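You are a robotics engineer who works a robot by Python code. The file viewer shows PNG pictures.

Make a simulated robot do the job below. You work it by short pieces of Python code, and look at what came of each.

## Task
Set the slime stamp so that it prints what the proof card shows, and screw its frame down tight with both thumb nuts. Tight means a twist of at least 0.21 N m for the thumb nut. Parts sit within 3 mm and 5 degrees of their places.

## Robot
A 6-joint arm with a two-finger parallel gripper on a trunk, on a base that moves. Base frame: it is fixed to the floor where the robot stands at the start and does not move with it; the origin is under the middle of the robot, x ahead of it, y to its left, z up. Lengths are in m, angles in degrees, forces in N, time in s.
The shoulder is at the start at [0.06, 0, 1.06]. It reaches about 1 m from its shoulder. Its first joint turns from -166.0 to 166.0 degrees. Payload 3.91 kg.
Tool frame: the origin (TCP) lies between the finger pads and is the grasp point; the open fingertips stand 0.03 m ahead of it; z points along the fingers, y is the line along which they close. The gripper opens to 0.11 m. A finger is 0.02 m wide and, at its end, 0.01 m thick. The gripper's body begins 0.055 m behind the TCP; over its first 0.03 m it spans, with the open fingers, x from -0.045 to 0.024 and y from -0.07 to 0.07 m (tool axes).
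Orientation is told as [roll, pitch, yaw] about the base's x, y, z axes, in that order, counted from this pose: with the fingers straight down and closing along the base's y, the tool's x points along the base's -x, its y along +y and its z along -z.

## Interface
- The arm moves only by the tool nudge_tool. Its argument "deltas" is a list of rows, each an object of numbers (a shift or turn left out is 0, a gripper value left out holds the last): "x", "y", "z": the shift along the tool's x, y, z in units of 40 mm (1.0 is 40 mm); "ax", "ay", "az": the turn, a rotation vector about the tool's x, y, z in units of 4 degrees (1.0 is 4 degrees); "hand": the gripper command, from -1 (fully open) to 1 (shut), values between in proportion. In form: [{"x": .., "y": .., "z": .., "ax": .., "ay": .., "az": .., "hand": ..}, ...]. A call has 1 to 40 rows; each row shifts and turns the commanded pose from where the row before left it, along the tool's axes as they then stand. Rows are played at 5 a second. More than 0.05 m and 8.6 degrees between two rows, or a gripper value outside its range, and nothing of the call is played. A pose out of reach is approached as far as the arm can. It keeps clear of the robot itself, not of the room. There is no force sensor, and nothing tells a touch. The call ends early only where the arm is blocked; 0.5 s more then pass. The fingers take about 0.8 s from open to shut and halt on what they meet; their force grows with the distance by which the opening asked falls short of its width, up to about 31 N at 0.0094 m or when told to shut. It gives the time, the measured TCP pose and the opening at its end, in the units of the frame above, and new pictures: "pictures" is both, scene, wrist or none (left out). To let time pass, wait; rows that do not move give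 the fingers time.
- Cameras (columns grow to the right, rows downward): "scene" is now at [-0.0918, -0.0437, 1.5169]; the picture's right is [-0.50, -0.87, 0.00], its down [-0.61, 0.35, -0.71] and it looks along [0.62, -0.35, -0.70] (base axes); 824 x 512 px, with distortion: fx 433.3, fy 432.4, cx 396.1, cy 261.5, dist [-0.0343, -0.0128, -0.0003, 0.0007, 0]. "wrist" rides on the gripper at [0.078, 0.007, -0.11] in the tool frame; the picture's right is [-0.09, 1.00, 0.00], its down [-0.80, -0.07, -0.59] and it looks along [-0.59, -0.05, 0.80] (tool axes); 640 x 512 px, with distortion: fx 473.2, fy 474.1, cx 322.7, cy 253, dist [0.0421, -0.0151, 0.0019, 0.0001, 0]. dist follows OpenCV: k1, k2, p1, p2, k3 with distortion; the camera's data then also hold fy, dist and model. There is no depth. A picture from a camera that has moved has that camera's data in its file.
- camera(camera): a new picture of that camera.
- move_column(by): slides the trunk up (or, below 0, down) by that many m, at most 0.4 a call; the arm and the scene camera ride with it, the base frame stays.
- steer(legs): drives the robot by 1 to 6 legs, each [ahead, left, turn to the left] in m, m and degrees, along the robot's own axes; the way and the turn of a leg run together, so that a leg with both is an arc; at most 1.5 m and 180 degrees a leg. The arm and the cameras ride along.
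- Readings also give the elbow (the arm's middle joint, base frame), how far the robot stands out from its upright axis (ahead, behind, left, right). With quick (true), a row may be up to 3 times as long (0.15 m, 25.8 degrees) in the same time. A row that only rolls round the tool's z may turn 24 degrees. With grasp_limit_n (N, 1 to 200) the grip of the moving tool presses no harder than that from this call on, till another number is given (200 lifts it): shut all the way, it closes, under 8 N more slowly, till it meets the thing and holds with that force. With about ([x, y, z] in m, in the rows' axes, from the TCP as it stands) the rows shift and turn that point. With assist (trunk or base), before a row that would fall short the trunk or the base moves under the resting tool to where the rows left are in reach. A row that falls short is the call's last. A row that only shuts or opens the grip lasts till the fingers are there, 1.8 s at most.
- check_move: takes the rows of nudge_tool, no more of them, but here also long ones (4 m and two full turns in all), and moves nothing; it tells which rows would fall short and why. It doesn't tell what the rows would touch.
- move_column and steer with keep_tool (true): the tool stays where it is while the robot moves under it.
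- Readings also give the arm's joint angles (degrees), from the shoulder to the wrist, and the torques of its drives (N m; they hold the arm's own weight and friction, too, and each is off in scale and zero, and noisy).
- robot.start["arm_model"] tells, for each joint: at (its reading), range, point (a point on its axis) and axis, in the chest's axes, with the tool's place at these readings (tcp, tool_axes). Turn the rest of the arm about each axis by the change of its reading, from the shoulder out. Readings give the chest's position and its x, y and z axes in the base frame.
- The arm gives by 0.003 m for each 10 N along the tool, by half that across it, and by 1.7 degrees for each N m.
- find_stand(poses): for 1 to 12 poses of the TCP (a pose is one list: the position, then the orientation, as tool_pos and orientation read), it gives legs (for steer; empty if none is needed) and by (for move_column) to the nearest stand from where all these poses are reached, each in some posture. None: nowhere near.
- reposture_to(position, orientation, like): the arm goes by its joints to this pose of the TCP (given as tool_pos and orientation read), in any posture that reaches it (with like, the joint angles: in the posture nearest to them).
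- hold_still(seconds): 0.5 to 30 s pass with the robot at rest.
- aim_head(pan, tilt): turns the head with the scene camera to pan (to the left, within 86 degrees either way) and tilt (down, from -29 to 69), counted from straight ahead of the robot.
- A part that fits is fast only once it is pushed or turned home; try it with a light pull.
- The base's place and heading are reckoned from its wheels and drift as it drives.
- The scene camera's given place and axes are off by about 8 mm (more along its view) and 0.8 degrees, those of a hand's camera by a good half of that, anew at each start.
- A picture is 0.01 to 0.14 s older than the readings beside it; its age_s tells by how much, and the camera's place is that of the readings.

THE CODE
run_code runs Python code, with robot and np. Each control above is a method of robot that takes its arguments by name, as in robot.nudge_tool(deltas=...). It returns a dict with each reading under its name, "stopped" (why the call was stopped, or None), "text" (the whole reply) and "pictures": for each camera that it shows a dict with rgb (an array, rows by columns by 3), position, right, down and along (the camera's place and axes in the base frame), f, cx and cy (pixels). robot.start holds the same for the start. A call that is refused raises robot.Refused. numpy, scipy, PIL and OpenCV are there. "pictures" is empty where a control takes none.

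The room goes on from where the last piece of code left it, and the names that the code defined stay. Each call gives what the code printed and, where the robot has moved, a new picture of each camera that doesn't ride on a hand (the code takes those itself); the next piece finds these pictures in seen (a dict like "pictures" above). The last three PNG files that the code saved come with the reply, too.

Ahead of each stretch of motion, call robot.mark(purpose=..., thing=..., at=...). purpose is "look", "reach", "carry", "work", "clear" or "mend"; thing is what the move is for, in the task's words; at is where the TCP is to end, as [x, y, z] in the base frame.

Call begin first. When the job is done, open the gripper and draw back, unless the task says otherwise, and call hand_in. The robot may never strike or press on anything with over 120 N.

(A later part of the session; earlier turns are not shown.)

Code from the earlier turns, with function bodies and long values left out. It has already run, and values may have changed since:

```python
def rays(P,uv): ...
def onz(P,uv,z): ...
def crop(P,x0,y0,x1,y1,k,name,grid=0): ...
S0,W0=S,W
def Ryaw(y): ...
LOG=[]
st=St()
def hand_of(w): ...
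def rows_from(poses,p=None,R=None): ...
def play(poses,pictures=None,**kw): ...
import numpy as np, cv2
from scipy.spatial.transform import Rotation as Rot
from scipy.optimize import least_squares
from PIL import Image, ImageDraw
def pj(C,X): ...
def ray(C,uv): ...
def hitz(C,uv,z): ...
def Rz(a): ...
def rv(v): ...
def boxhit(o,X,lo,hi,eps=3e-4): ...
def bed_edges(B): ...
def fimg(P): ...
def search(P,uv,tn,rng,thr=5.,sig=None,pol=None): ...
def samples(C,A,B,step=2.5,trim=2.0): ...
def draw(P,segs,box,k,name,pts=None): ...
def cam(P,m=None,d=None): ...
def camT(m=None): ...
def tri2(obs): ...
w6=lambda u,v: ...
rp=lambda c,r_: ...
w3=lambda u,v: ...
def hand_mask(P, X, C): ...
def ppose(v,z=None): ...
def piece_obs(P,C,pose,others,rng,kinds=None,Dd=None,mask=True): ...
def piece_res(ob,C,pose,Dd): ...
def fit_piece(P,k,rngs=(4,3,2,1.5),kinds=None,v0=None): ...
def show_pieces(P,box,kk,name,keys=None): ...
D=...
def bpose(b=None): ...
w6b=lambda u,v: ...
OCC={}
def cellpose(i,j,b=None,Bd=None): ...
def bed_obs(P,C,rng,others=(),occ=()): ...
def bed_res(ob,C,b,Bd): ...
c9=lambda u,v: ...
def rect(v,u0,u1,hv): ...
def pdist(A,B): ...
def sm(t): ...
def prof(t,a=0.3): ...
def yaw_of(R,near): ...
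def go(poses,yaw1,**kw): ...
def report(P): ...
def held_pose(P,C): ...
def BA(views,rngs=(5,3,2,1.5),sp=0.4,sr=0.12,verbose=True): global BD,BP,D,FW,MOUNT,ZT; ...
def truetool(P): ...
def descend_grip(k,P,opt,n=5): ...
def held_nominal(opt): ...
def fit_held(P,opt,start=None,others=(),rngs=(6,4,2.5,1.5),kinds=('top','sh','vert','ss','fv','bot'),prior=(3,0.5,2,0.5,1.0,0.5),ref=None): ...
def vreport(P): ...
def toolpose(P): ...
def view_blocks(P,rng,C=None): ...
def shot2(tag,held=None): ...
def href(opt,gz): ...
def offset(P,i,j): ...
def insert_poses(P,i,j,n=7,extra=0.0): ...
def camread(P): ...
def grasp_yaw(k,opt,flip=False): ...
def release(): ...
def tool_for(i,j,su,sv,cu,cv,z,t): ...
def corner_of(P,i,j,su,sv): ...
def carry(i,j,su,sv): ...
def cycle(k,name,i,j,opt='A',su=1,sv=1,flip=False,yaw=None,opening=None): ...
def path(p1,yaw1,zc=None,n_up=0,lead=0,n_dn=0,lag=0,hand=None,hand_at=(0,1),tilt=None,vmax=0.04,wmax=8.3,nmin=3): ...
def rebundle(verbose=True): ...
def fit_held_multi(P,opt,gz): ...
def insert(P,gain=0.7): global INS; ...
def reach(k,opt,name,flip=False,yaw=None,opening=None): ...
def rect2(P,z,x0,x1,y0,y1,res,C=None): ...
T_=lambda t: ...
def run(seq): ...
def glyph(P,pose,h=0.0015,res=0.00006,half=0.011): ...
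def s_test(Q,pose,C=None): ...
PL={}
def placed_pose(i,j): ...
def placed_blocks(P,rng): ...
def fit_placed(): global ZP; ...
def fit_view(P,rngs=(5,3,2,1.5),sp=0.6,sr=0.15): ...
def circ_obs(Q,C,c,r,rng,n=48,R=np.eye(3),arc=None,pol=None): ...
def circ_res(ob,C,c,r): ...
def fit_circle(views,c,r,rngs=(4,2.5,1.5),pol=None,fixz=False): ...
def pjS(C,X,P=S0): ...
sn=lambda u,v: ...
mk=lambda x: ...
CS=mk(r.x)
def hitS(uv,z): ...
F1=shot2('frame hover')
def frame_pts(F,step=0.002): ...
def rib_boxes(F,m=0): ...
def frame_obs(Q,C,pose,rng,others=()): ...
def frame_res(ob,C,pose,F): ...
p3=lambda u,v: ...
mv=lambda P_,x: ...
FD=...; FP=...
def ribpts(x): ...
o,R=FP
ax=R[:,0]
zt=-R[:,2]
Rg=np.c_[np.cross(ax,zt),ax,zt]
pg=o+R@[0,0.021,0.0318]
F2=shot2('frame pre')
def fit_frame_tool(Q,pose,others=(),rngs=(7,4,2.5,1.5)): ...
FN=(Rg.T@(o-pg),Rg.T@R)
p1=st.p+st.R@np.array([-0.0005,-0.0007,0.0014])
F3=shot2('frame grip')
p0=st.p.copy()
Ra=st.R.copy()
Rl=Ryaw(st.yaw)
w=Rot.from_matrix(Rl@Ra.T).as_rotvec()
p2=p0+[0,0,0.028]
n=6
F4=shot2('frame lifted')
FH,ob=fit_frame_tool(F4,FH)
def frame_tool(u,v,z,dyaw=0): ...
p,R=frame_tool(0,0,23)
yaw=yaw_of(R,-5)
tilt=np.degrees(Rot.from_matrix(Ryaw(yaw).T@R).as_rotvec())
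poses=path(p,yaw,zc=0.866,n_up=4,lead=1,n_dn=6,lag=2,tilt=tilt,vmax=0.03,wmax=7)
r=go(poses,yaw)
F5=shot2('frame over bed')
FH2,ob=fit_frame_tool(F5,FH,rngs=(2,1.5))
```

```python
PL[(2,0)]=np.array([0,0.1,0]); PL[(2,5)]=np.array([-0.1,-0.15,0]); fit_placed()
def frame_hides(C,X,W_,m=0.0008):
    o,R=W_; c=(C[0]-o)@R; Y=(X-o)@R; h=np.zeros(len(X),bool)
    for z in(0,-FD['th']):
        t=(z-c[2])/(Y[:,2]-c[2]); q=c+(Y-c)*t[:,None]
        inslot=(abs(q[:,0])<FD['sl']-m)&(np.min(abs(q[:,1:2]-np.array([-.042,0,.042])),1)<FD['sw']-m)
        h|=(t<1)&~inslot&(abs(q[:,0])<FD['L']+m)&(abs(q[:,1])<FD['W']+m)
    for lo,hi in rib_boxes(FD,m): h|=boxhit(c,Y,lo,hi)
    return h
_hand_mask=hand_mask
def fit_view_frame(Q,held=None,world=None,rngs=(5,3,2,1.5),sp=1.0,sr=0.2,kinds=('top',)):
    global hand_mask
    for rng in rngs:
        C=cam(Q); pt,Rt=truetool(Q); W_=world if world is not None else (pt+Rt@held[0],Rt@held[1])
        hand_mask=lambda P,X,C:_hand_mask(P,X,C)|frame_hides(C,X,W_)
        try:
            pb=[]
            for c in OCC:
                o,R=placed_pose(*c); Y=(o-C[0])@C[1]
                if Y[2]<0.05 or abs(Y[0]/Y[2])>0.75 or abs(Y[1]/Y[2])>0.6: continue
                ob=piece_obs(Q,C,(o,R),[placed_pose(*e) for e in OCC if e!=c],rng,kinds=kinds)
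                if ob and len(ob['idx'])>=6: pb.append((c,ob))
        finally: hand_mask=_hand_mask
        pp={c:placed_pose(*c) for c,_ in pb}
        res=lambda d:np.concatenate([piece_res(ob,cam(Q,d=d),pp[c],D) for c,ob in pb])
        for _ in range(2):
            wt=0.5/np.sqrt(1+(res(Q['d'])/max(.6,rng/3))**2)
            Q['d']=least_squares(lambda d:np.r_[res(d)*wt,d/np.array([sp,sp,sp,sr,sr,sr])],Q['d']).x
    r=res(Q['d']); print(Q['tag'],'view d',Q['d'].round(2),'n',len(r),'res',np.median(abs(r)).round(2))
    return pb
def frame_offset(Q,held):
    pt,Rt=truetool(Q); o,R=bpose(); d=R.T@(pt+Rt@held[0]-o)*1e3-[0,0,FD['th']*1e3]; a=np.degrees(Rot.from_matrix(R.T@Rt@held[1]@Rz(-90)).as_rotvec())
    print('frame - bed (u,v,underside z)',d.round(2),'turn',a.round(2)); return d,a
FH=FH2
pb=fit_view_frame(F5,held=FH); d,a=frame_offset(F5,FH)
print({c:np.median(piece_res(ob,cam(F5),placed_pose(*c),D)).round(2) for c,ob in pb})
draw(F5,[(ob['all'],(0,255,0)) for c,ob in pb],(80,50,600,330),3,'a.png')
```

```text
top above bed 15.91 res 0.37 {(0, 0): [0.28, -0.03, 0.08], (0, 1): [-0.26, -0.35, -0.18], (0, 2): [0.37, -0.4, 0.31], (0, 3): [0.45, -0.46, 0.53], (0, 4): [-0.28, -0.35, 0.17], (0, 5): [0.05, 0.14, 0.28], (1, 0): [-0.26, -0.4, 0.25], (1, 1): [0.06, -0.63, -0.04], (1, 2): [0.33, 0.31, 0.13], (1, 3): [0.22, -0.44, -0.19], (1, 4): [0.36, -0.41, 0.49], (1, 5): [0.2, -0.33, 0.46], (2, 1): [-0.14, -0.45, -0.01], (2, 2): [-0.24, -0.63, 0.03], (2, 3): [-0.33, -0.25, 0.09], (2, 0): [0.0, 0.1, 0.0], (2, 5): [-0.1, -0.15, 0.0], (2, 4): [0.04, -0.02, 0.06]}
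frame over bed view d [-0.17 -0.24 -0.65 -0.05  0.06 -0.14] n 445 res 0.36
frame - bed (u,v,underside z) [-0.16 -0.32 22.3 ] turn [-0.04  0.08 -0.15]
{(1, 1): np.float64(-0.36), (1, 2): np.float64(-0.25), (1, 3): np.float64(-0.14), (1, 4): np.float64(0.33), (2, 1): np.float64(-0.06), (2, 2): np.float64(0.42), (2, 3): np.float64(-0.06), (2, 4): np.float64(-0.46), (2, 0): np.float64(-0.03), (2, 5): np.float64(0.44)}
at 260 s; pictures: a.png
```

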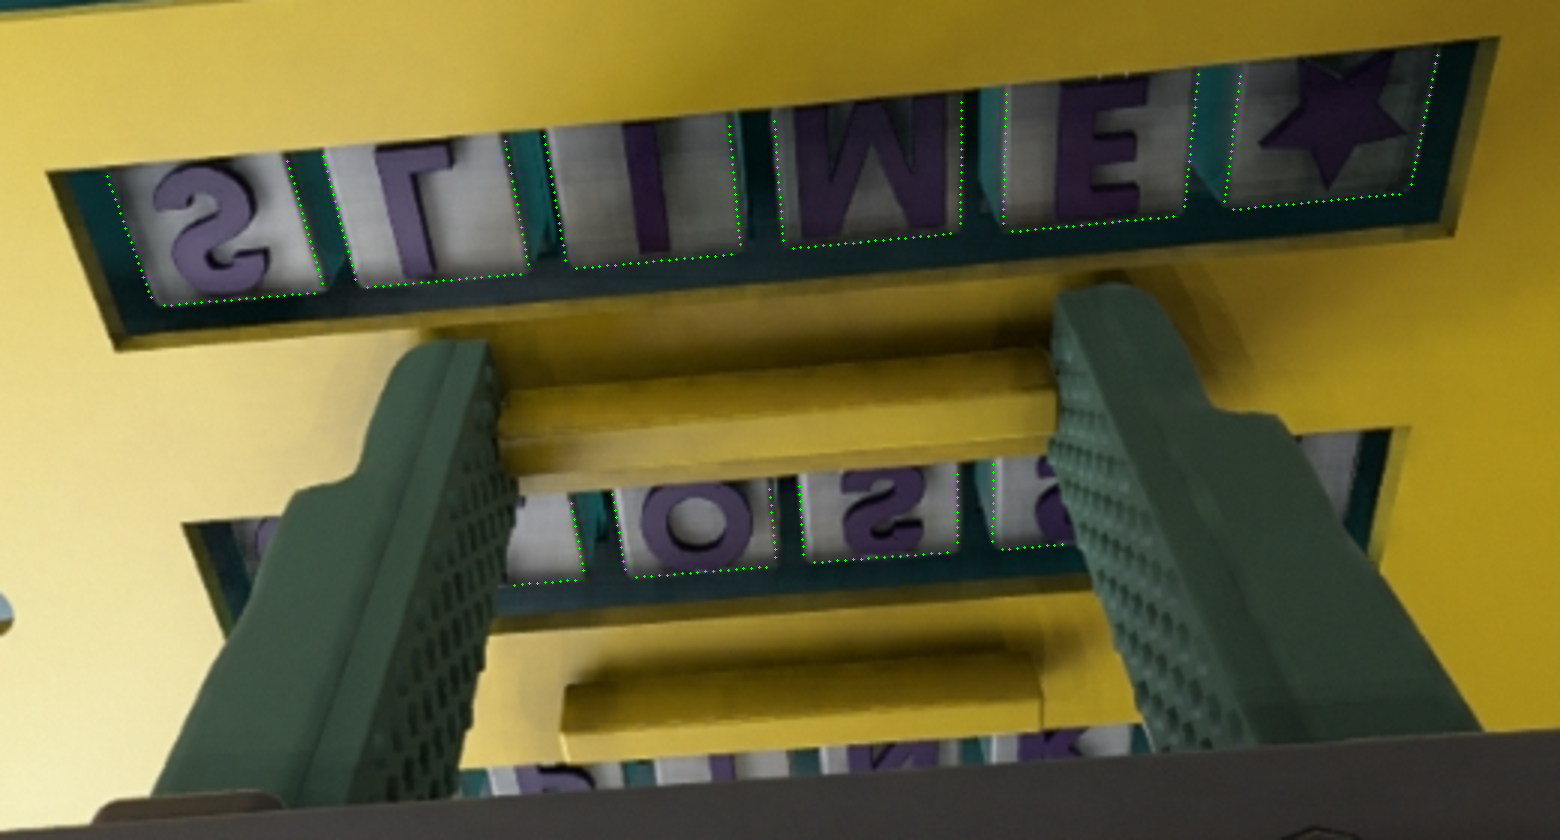

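```python
FC=np.array([0.15,0.15,0.12])
poses=[frame_tool(FC[0],FC[1],z+0.3,FC[2])+(None,) for z in (21.5,19.5,17.5,15.8,14.2,12.8,12)]
robot.mark(purpose='carry',thing='frame',at=frame_tool(0,0,0)[0].tolist())
r=go(poses,st.yaw); print(r['joint torques'],LOG[-2][2]['joint torques'])
F6=shot2('frame entering'); h,ob=fit_frame_tool(F6,FH,rngs=(3,2,1.5),others=[placed_pose(*c) for c in OCC])
pb=fit_view_frame(F6,held=h,sp=2,rngs=(7,4,2,1.5)); d,a=frame_offset(F6,h)
Image.fromarray(F6['rgb'][:340]).resize((1920,1020),Image.BICUBIC).save('a.png')
```

```text
t 261.5 pos [0.5524, -0.0125, 0.8314] ori [0.0, 0.3, -4.6] w 0.0593 | err mm [-0.8 -1.7  0.9] deg [-0.11  0.39 -0.08] stopped None
[0.48, -18.09, -0.17, -6.5, -0.79, -0.1, -0.07] [0.14, -17.65, -0.18, -6.75, -0.64, 0.03, -0.07]
rib in tool mm [ 0.17 -0.15 31.39] turn [ 0.11 -0.16 -0.14] res 0.1 100
frame entering view d [-0.64 -0.51 -0.29 -0.06  0.31  0.02] n 766 res 0.35
frame - bed (u,v,underside z) [-0.57 -0.51 11.86] turn [-0.07  0.06  0.15]
at 262 s; pictures: scene, a.png
```

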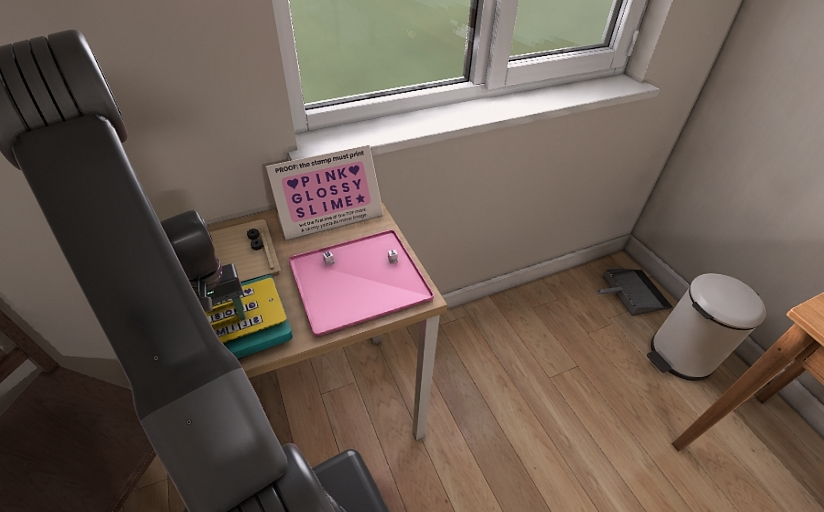

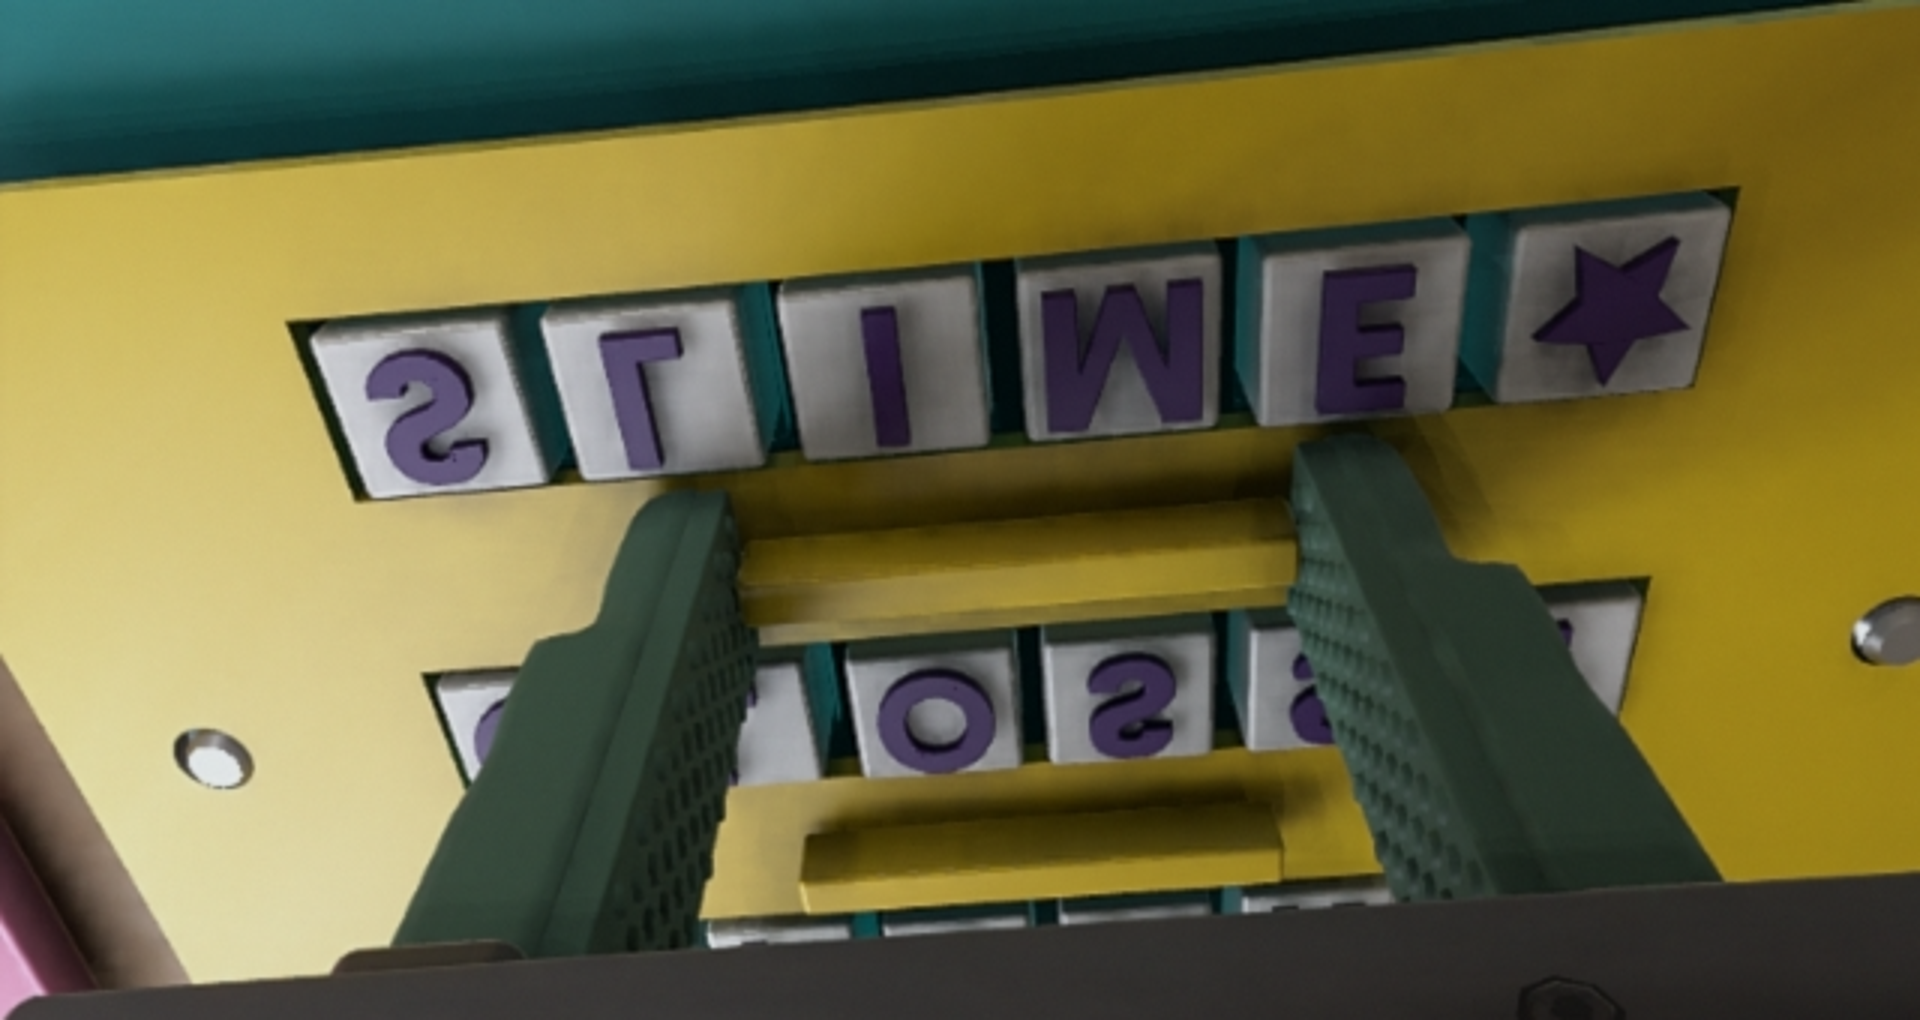

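```python
FC=np.array([0.45,0.35,0.06])
poses=[frame_tool(FC[0],FC[1],z,FC[2])+(None,) for z in (10.8,8,5,2.5,0.7,-0.6)]
r=go(poses,st.yaw); print(r['joint torques'])
F7=shot2('frame down'); h,ob=fit_frame_tool(F7,FH,rngs=(3,2,1.5),others=[placed_pose(*c) for c in OCC])
pb=fit_view_frame(F7,held=h,sp=2,rngs=(7,4,2,1.5)); d,a=frame_offset(F7,h)
Image.fromarray(F7['rgb'][:340]).resize((1920,1020),Image.BICUBIC).save('a.png')
# nuts, from the earlier picture over the frame
C=cam(F1); off=np.array([-0.0003,-0.0011,-0.0019]); F1['d'][:3]=off*1e3; C=cam(F1)
z7=lambda u,v:(230+(u+.5)/7-.5,80+(v+.5)/7-.5)
def triWS(uvw,uvs):
    P=dict(S0); P.update(position=CS[0],right=CS[1][:,0],down=CS[1][:,1],along=CS[1][:,2])
    A=np.zeros((3,3));b=np.zeros(3)
    for c,d_ in((C[0],ray(C,uvw)[0]),(CS[0],rays(P,uvs)[0])):
        M=np.eye(3)-np.outer(d_,d_);A+=M;b+=M@c
    X=np.linalg.solve(A,b); return X,(pj(C,X)-uvw).round(1),(pjS(CS,X)[0]-uvs).round(1)
nA=triWS(z7(542,1610),sn(737,343)); nB=triWS(z7(1084,1552),sn(704,246)); print(nA,nB)
for z in(0.783,0.786): print(hitz(C,[z7(895,1560),z7(1272,1555),z7(1093,1412),z7(1030,1555),z7(1138,1555)],z).round(4).tolist())
X=hitz(C,[z7(1093,1412)],nB[0][2])[0]
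print([(round(h_,3),((pj(C,X-[0,0,h_])-[230,80]+.5)*7-.5).round()) for h_ in(0.010,0.012,0.014,0.016)])
```

```text
t 262.9 pos [0.5526, -0.0118, 0.8203] ori [0.1, -0.2, -4.5] w 0.0594 | err mm [-0.9 -1.2  2.7] deg [-0.05 -0.12  0.08] stopped None
[0.3, -15.36, 0.0, -3.5, -0.23, -0.03, -0.25]
rib in tool mm [ 0.21 -0.16 31.29] turn [ 0.09 -0.17 -0.16] res 0.08 92
frame down view d [-0.69 -0.9   2.31 -0.15  0.1   0.07] n 710 res 0.36
frame - bed (u,v,underside z) [-0.21 -0.73  1.74] turn [-0.11 -0.17  0.16]
(array([ 0.77793611, -0.14071865,  0.78152918]), array([0.6, 1. ]), array([-0.1,  0.2])) (array([ 0.82235673, -0.14430729,  0.78174528]), array([1. , 1.4]), array([-0.1,  0.3]))
[[0.8071, -0.1395, 0.783], [0.8366, -0.1456, 0.783], [0.8248, -0.1277, 0.783], [0.8177, -0.1414, 0.783], [0.8262, -0.1433, 0.783]]
[[0.8074, -0.1368, 0.786], [0.8365, -0.1428, 0.786], [0.8248, -0.1252, 0.786], [0.8179, -0.1386, 0.786], [0.8262, -0.1405, 0.786]]
[(0.01, array([1079., 1332.])), (0.012, array([1077., 1317.])), (0.014, array([1074., 1302.])), (0.016, array([1072., 1286.]))]
at 263 s; pictures: scene, a.png
```

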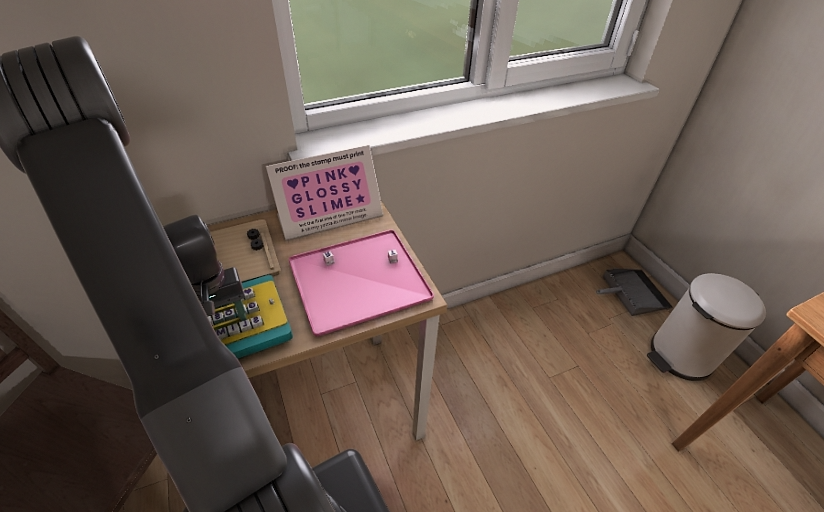

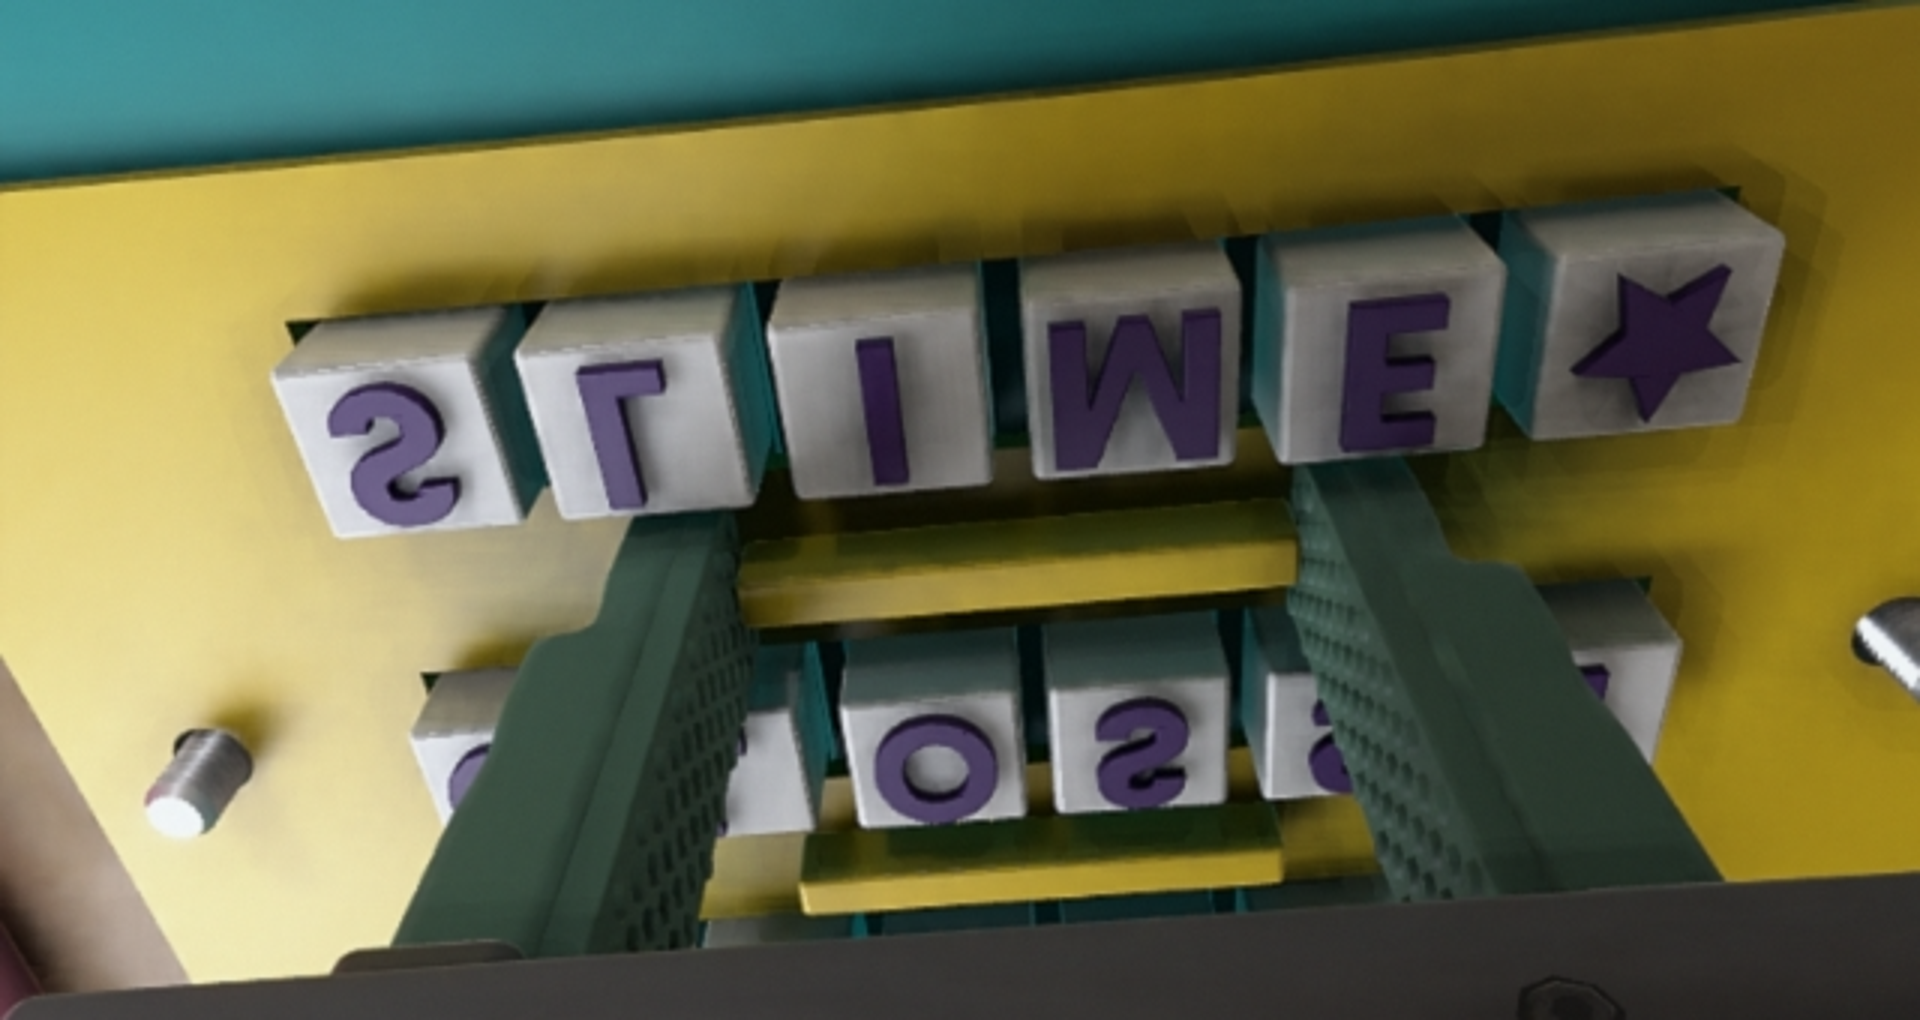

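```python
PS=dict(S0); PS.update(position=CS[0],right=CS[1][:,0],down=CS[1][:,1],along=CS[1][:,2])
ZTAB=0.7597
bl,br=onz(PS,[c9(232,897),c9(1108,680)],ZTAB); e=(br-bl)/np.linalg.norm(br-bl); nrm=np.array([-e[1],e[0],0]); print(bl,br)
def f(x):
    up=np.cos(x[1])*np.array([0,0,1.])+np.sin(x[1])*nrm
    return (pjS(CS,[bl+up*x[0],br+up*x[0]])-np.array([c9(52,238),c9(982,48)])).ravel()
r=least_squares(f,[0.2,0.3]); up=np.cos(r.x[1])*np.array([0,0,1.])+np.sin(r.x[1])*nrm; print('card',r.x,r.fun.round(1),'top left',bl+up*r.x[0])
CARD=(bl,e,up,r.x[0])
print('rail top centre line',hitS([sn(790,255),sn(874,560)],0.7785).round(4))
S2_=robot.camera(camera='scene')['pictures']['scene']; crop(S2_,205,210,295,290,14,'s.png')
ims=[rect2(T_(t),0.7785,0.66,0.76,-0.20,-0.08,0.0002) for t in('hover 00','hover P','grip M')]
Image.fromarray(np.hstack(ims)).save('a.png')
# finger outline in the tool's y-z plane (near side face x=+0.0096)
Q=T_('hover 20'); CT=camT()
for nm,uv in (('L inner tip',(190+578/5,790/5)),('L outer low',(190+440/5,825/5)),('L outer',(190+418/5,880/5)),('L outer below step',(190+405/5,1015/5)),('L step',(190+322/5,1040/5)),('R outer',(190+1050/5,820/5)),('R below step',(190+1088/5,962/5)),('R step',(190+1172/5,972/5))):
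    d_=ray(CT,uv)[0]; t=(0.0096-CT[0][0])/d_[0]; X=CT[0]+t*d_; print(nm,'thick',round((abs(X[1])-Q['width']/2)*1e3,1),'above tip',round((0.03-X[2])*1e3,1))
```

```text
[ 0.78030298 -0.21364866  0.7597    ] [ 0.7433343  -0.48106886  0.7597    ]
card [0.19104414 0.53642453] [ 0.6 -0.2 -0.1  0.1] top left [ 0.87701935 -0.22701891  0.92391036]
rail top centre line [[ 0.8114 -0.1659  0.7785]
 [ 0.6809 -0.1484  0.7785]]
L inner tip thick 1.5 above tip 0.0
L outer low thick 10.2 above tip 3.5
L outer thick 11.0 above tip 10.9
L outer below step thick 10.4 above tip 27.1
L step thick 14.8 above tip 29.2
R outer thick 10.7 above tip 9.7
R below step thick 10.4 above tip 27.1
R step thick 14.7 above tip 28.9
at 263 s; pictures: s.png, a.png
```

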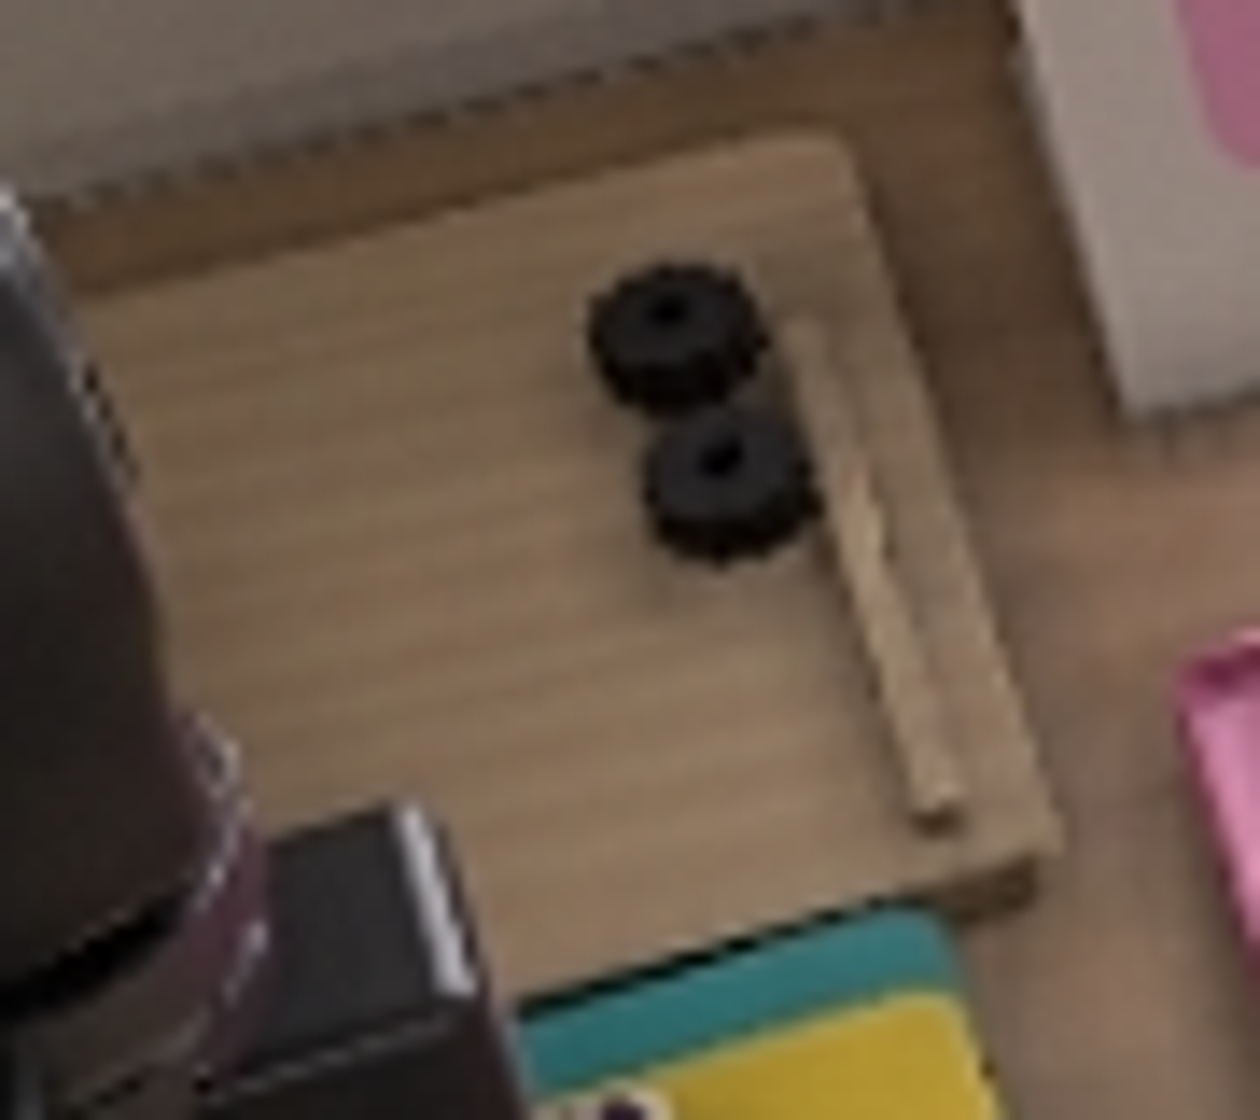

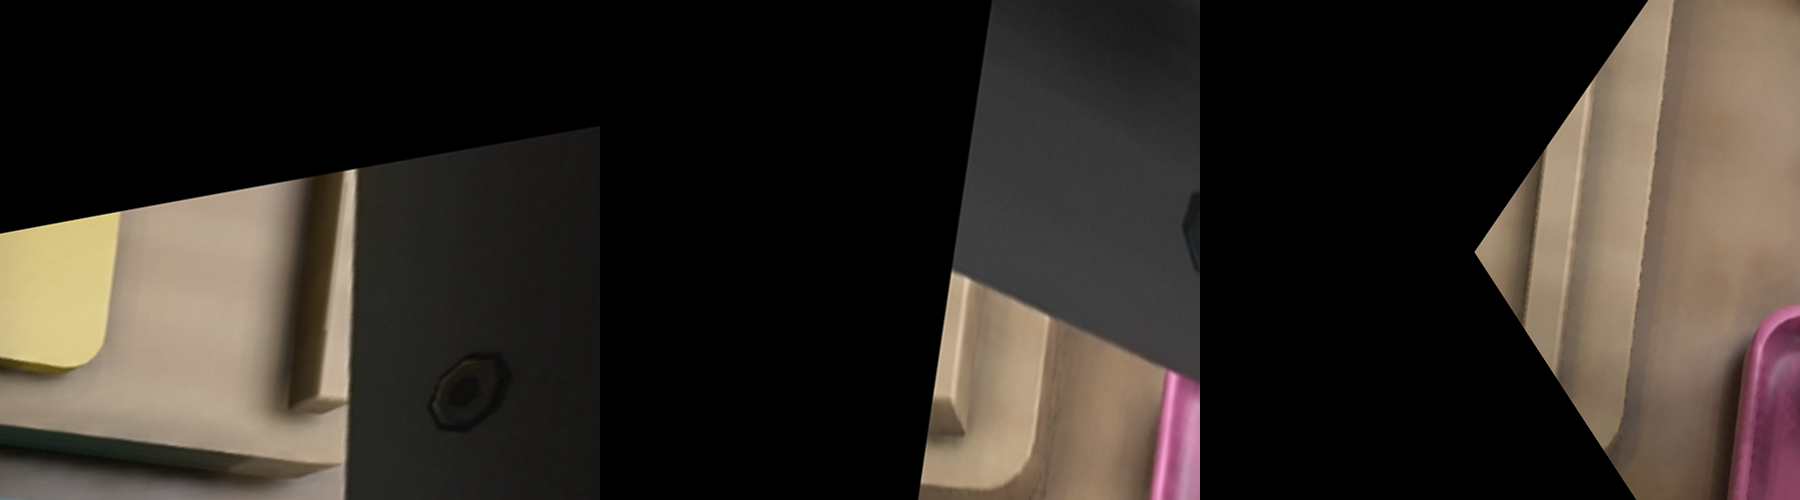

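```python
robot.mark(purpose='clear',thing='frame',at=st.p.tolist())
r=play([(st.p.copy(),st.R,hand_of(0.071))])
F8=shot2('frame released'); h,ob=fit_frame_tool(F8,FH,rngs=(4,2,1.5),others=[placed_pose(*c) for c in OCC])
F8['d'][2]=1; pb=fit_view_frame(F8,held=h,sp=2,rngs=(7,4,2,1.5)); d,a=frame_offset(F8,h)
st.p=st.p+np.array([-0.3,-0.4,0])*1e-3
NB=nB[0].copy(); NA=nA[0].copy()
tgt=NB+[0,0,0.03+0.016]; yaw=44
poses=path(tgt,yaw,zc=0.858,n_up=6,lead=3,n_dn=6,lag=2,hand=hand_of(0.039),hand_at=(0.35,1))
print(len(poses),robot.check_move(deltas=rows_from(poses))['text'])
robot.mark(purpose='reach',thing='thumb nut',at=tgt.tolist())
r=go(poses,yaw)
N1=shot2('nutB hover'); print(camread(N1))
Image.fromarray(N1['rgb'][:340]).resize((1920,1020),Image.BICUBIC).save('a.png')
crop(robot.camera(camera='scene')['pictures']['scene'],160,150,340,375,6,'s.png')
```

```text
t 263.7 pos [0.5529, -0.0113, 0.8198] ori [0.0, -0.2, -4.4] w 0.0714 | err mm [-0.6 -0.7  2.2] deg [-0.14 -0.11  0.18] stopped None
rib in tool mm [ 0.8  -0.62 30.88] turn [-0.06 -0.1  -0.21] res 0.13 88
frame released view d [-0.46 -0.47  1.85 -0.21  0.09  0.14] n 738 res 0.33
frame - bed (u,v,underside z) [-0.6  -0.72  1.67] turn [-0.03 -0.1   0.29]
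16 every row is in reach
t 267.9 pos [0.8226, -0.1435, 0.8285] ori [0.1, 0.4, 44.0] w 0.0392 | err mm [0.2 0.8 0.8] deg [-0.21  0.36 -0.  ] stopped None
[ 0.32 -0.22  1.83]
at 268 s; pictures: scene, a.png, s.png
```

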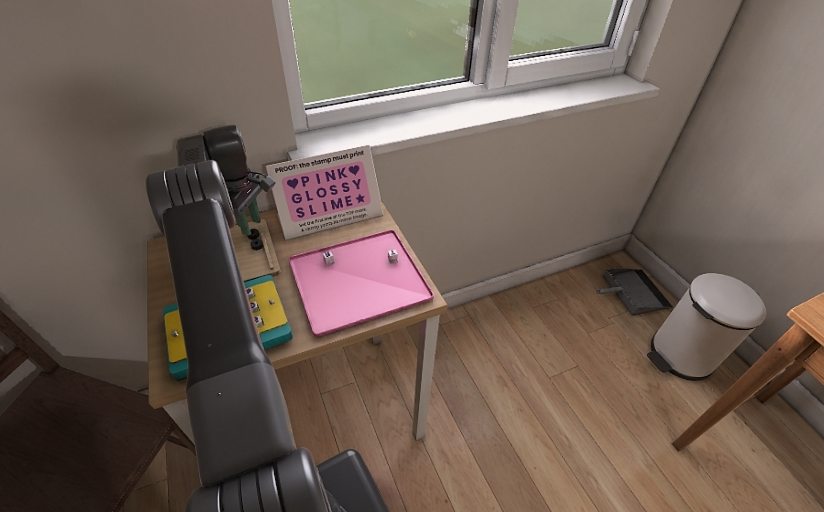

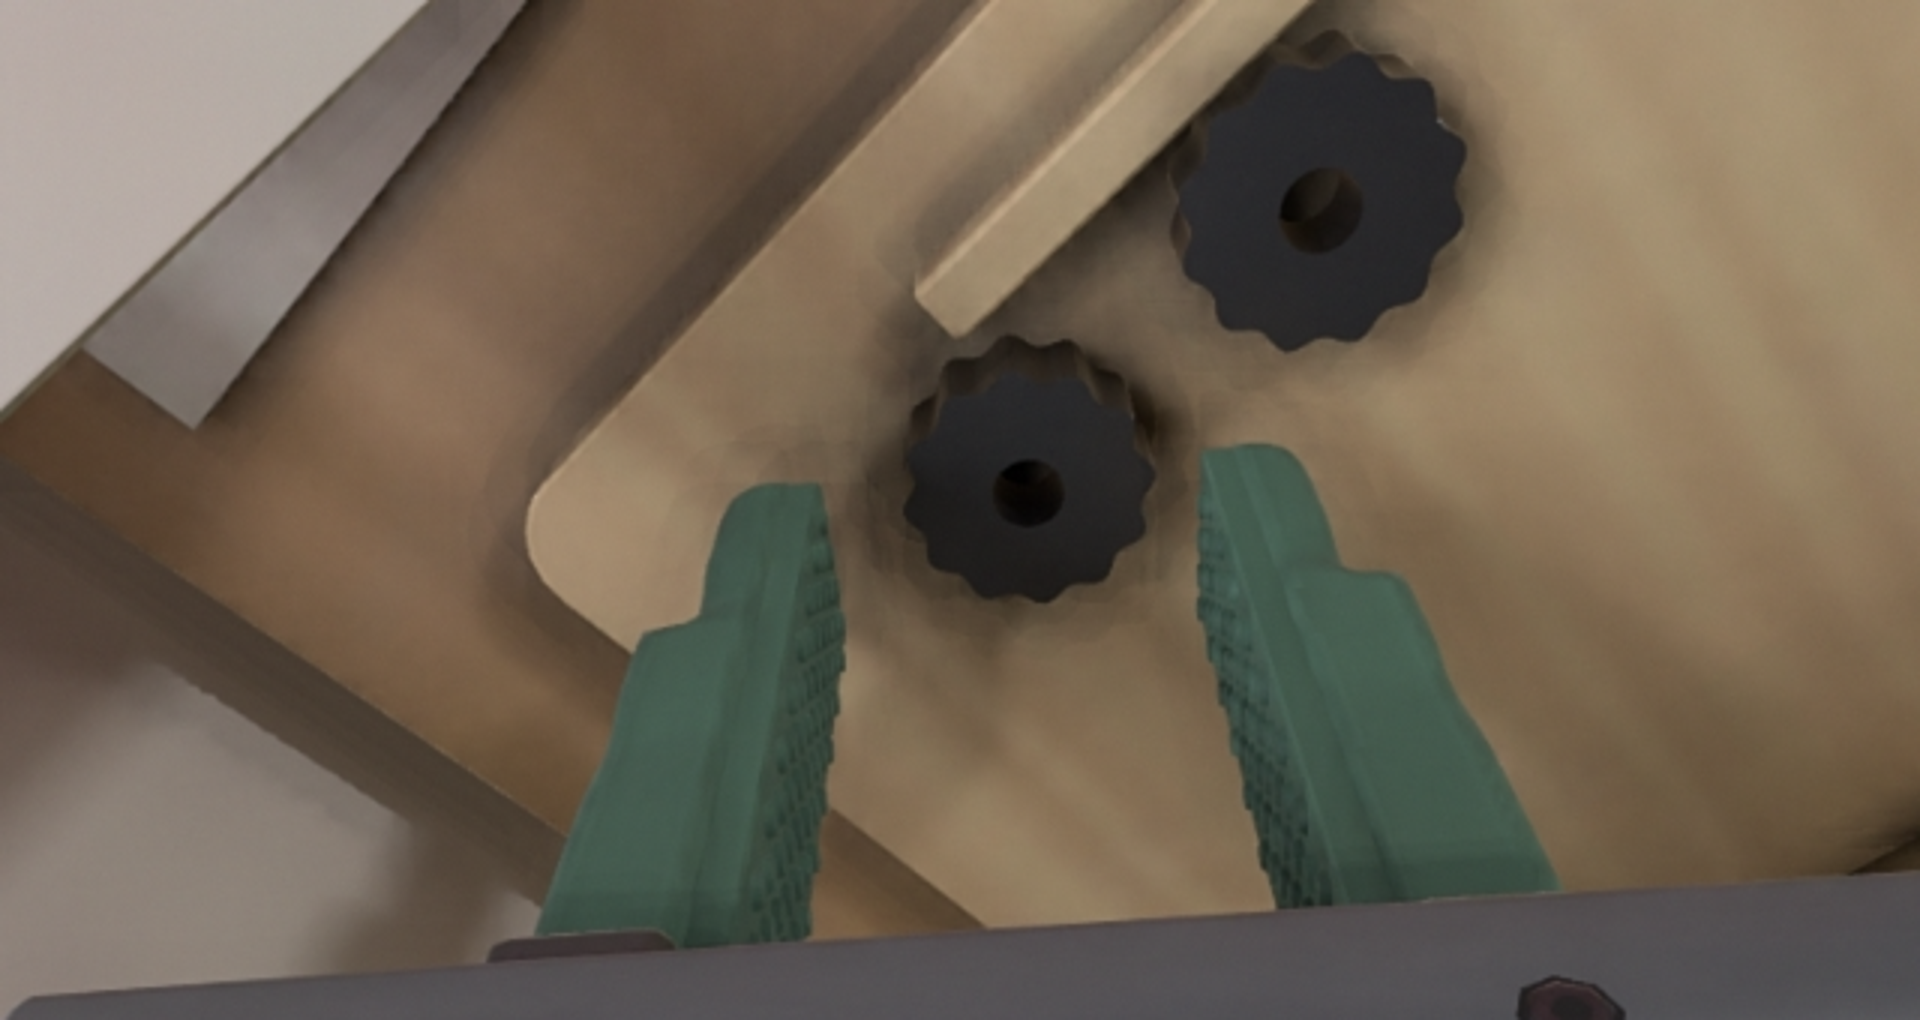

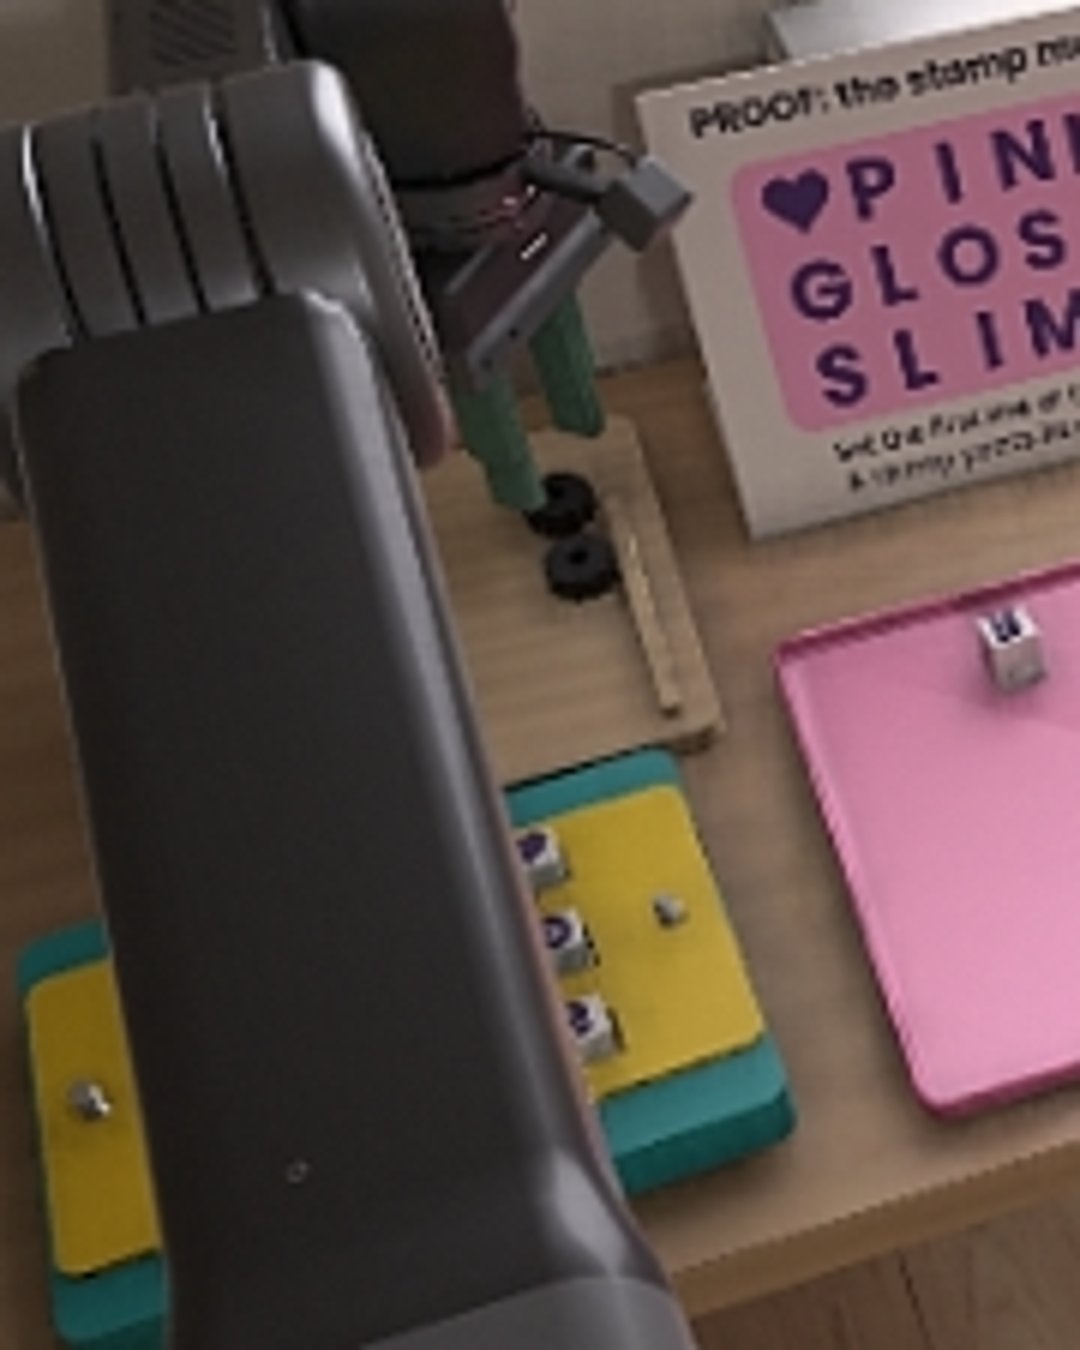

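```python
ND=np.array([14.4,0.6,0.1,4.2,12.0])  # mean radius, lobe terms, bore radius, height (mm)
def nut_pts(Nd):
    a=np.linspace(0,2*np.pi,144,endpoint=False); rr=lambda a:(Nd[0]+Nd[1]*np.cos(12*a)+Nd[2]*np.cos(24*a))*1e-3
    f=lambda a:np.c_[rr(a)*np.cos(a),rr(a)*np.sin(a),0*a]
    X=f(a); T=f(a+1e-3)-f(a-1e-3); b=np.linspace(0,2*np.pi,36,endpoint=False)
    X=np.r_[X,X-[0,0,Nd[4]*1e-3],np.c_[np.cos(b),np.sin(b),0*b]*Nd[3]*1e-3]; T=np.r_[T,T,np.c_[-np.sin(b),np.cos(b),0*b]]
    return X,T/np.linalg.norm(T,axis=1)[:,None],np.r_[np.zeros(144),np.ones(144),np.full(36,2)]
def finger_hides(Q,X,C,m=0.0005):
    CT=camT(); Rt=C[1]@CT[1].T; pt=C[0]-Rt@CT[0]; Y=(X-pt)@Rt; w=Q['width']/2; h=np.zeros(len(X),bool)
    for s in(-1,1):
        h|=boxhit(CT[0],Y,np.array([-0.0098-m,min(s*(w-m),s*(w+0.0115)),-0.06]),np.array([0.0098+m,max(s*(w-m),s*(w+0.0115)),0.03+m]))
    uv=pj(C,X); return h|(uv[:,1]>328-uv[:,0]*0.062)|(uv[:,0]<4)|(uv[:,0]>635)|(uv[:,1]<4)
def nut_obs(Q,C,pose,rng,kinds=(0,1,2)):
    o,R=pose; Xl,Tl,K=nut_pts(ND); X=Xl@R.T+o; vd=(o-C[0])@R; vd=vd[:2]/np.linalg.norm(vd[:2])
    cs=(Xl[:,:2]/np.linalg.norm(Xl[:,:2],axis=1)[:,None])@vd
    use=((K==0)&((cs>0.15)|(cs<-0.5)))|((K==1)&(cs<-0.55))|(K==2); use&=np.isin(K,kinds)&~finger_hides(Q,X,C)
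    I=np.where(use)[0]; uv=pj(C,X[I]); tn=pj(C,X[I]+Tl[I]@R.T*1e-4)-uv; tn/=np.linalg.norm(tn,axis=1)[:,None]
    m,n,ok,g=search(Q,uv,tn,rng,thr=2.5); return dict(I=I[ok],m=m[ok],n=n[ok],all=uv,w=np.clip(g[ok]/12,0.3,1))
def nut_res(ob,C,pose,Nd=None):
    o,R=pose; return ((pj(C,nut_pts(ND if Nd is None else Nd)[0][ob['I']]@R.T+o)-ob['m'])*ob['n']).sum(1)*ob['w']
def fit_nut(Q,c0,C=None,zsig=0.3,kinds=(0,1,2),phases=(0,7.5,15,22.5),R_=np.eye(3),rngs=(5,3,2,1.5),tilt=0.01):
    C=cam(Q) if C is None else C; best=None
    for ph in phases:
        x=np.array([0,0,0,ph,0,0.]); mk=lambda x:(c0+x[:3]*1e-3,rv([x[4],x[5],0])@R_@Rz(x[3]))
        for rng in rngs:
            ob=nut_obs(Q,C,mk(x),rng,kinds)
            for _ in range(2):
                wt=1/np.sqrt(1+(nut_res(ob,C,mk(x))/max(.5,rng/3))**2)
                x=least_squares(lambda y:np.r_[nut_res(ob,C,mk(y))*wt,y[2]/zsig,y[:2]/10,y[4:]/tilt],x).x
        res=nut_res(ob,C,mk(x)); sc=(np.exp(-0.5*(res/ob['w']/0.5)**2)*ob['w']).sum()
        if best is None or sc>best[0]: best=(sc,mk(x)[0],x[3]%30,np.median(abs(res)),ob,x[4:])
    return best[1:]
C=cam(N1); cB=hitz(C,p3(1028,493),0.7816)[0]; cA=hitz(C,p3(1321,209),0.7816)[0]
for it in range(2):
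    cB,phB,e,obB,_=fit_nut(N1,cB,zsig=0.05); cA,phA,e2,obA,_=fit_nut(N1,cA,zsig=0.05)
    r=least_squares(lambda x:np.r_[nut_res(obB,C,(cB+[x[5]*1e-3,x[6]*1e-3,0],Rz(phB)),ND+x[:5]),nut_res(obA,C,(cA+[x[7]*1e-3,x[8]*1e-3,0],Rz(phA)),ND+x[:5])],np.zeros(9),loss='cauchy',f_scale=0.5); ND=ND+r.x[:5]
    print(cB.round(4),round(phB,1),round(e,2),cA.round(4),round(phA,1),round(e2,2),ND.round(2))
for nm,c_ in(('B',cB),('A',cA)):
    c1,ph,e,ob,_=fit_nut(F1,c_,zsig=0.05); X,er=tri2([(cam(F1),pj(cam(F1),c1)),(C,pj(C,c_))]); print(nm,c1.round(4),round(ph,1),round(e,2),'both views',X.round(4),er)
draw(N1,[(obB['all'],(255,0,0)),(obA['all'],(255,0,0))],(280,0,510,220),7,'a.png')
```

```text
[ 0.8221 -0.142   0.7816] 19.5 0.33 [ 0.7777 -0.1389  0.7816] 2.6 0.4 [14.52  0.71  0.06  4.39 12.29]
[ 0.8222 -0.142   0.7816] 18.7 0.12 [ 0.7777 -0.139   0.7816] 3.0 0.1 [14.56  0.73  0.02  4.34 11.98]
B [ 0.8219 -0.1439  0.7816] 18.5 0.17 both views [ 0.8218 -0.1425  0.7831] [array([-0.2, -0. ]), array([-0.3,  0.2])]
A [ 0.7777 -0.1405  0.7816] 2.8 0.11 both views [ 0.7778 -0.1394  0.7828] [array([-0.3,  0. ]), array([-0.5,  0.4])]
at 268 s; pictures: a.png
```

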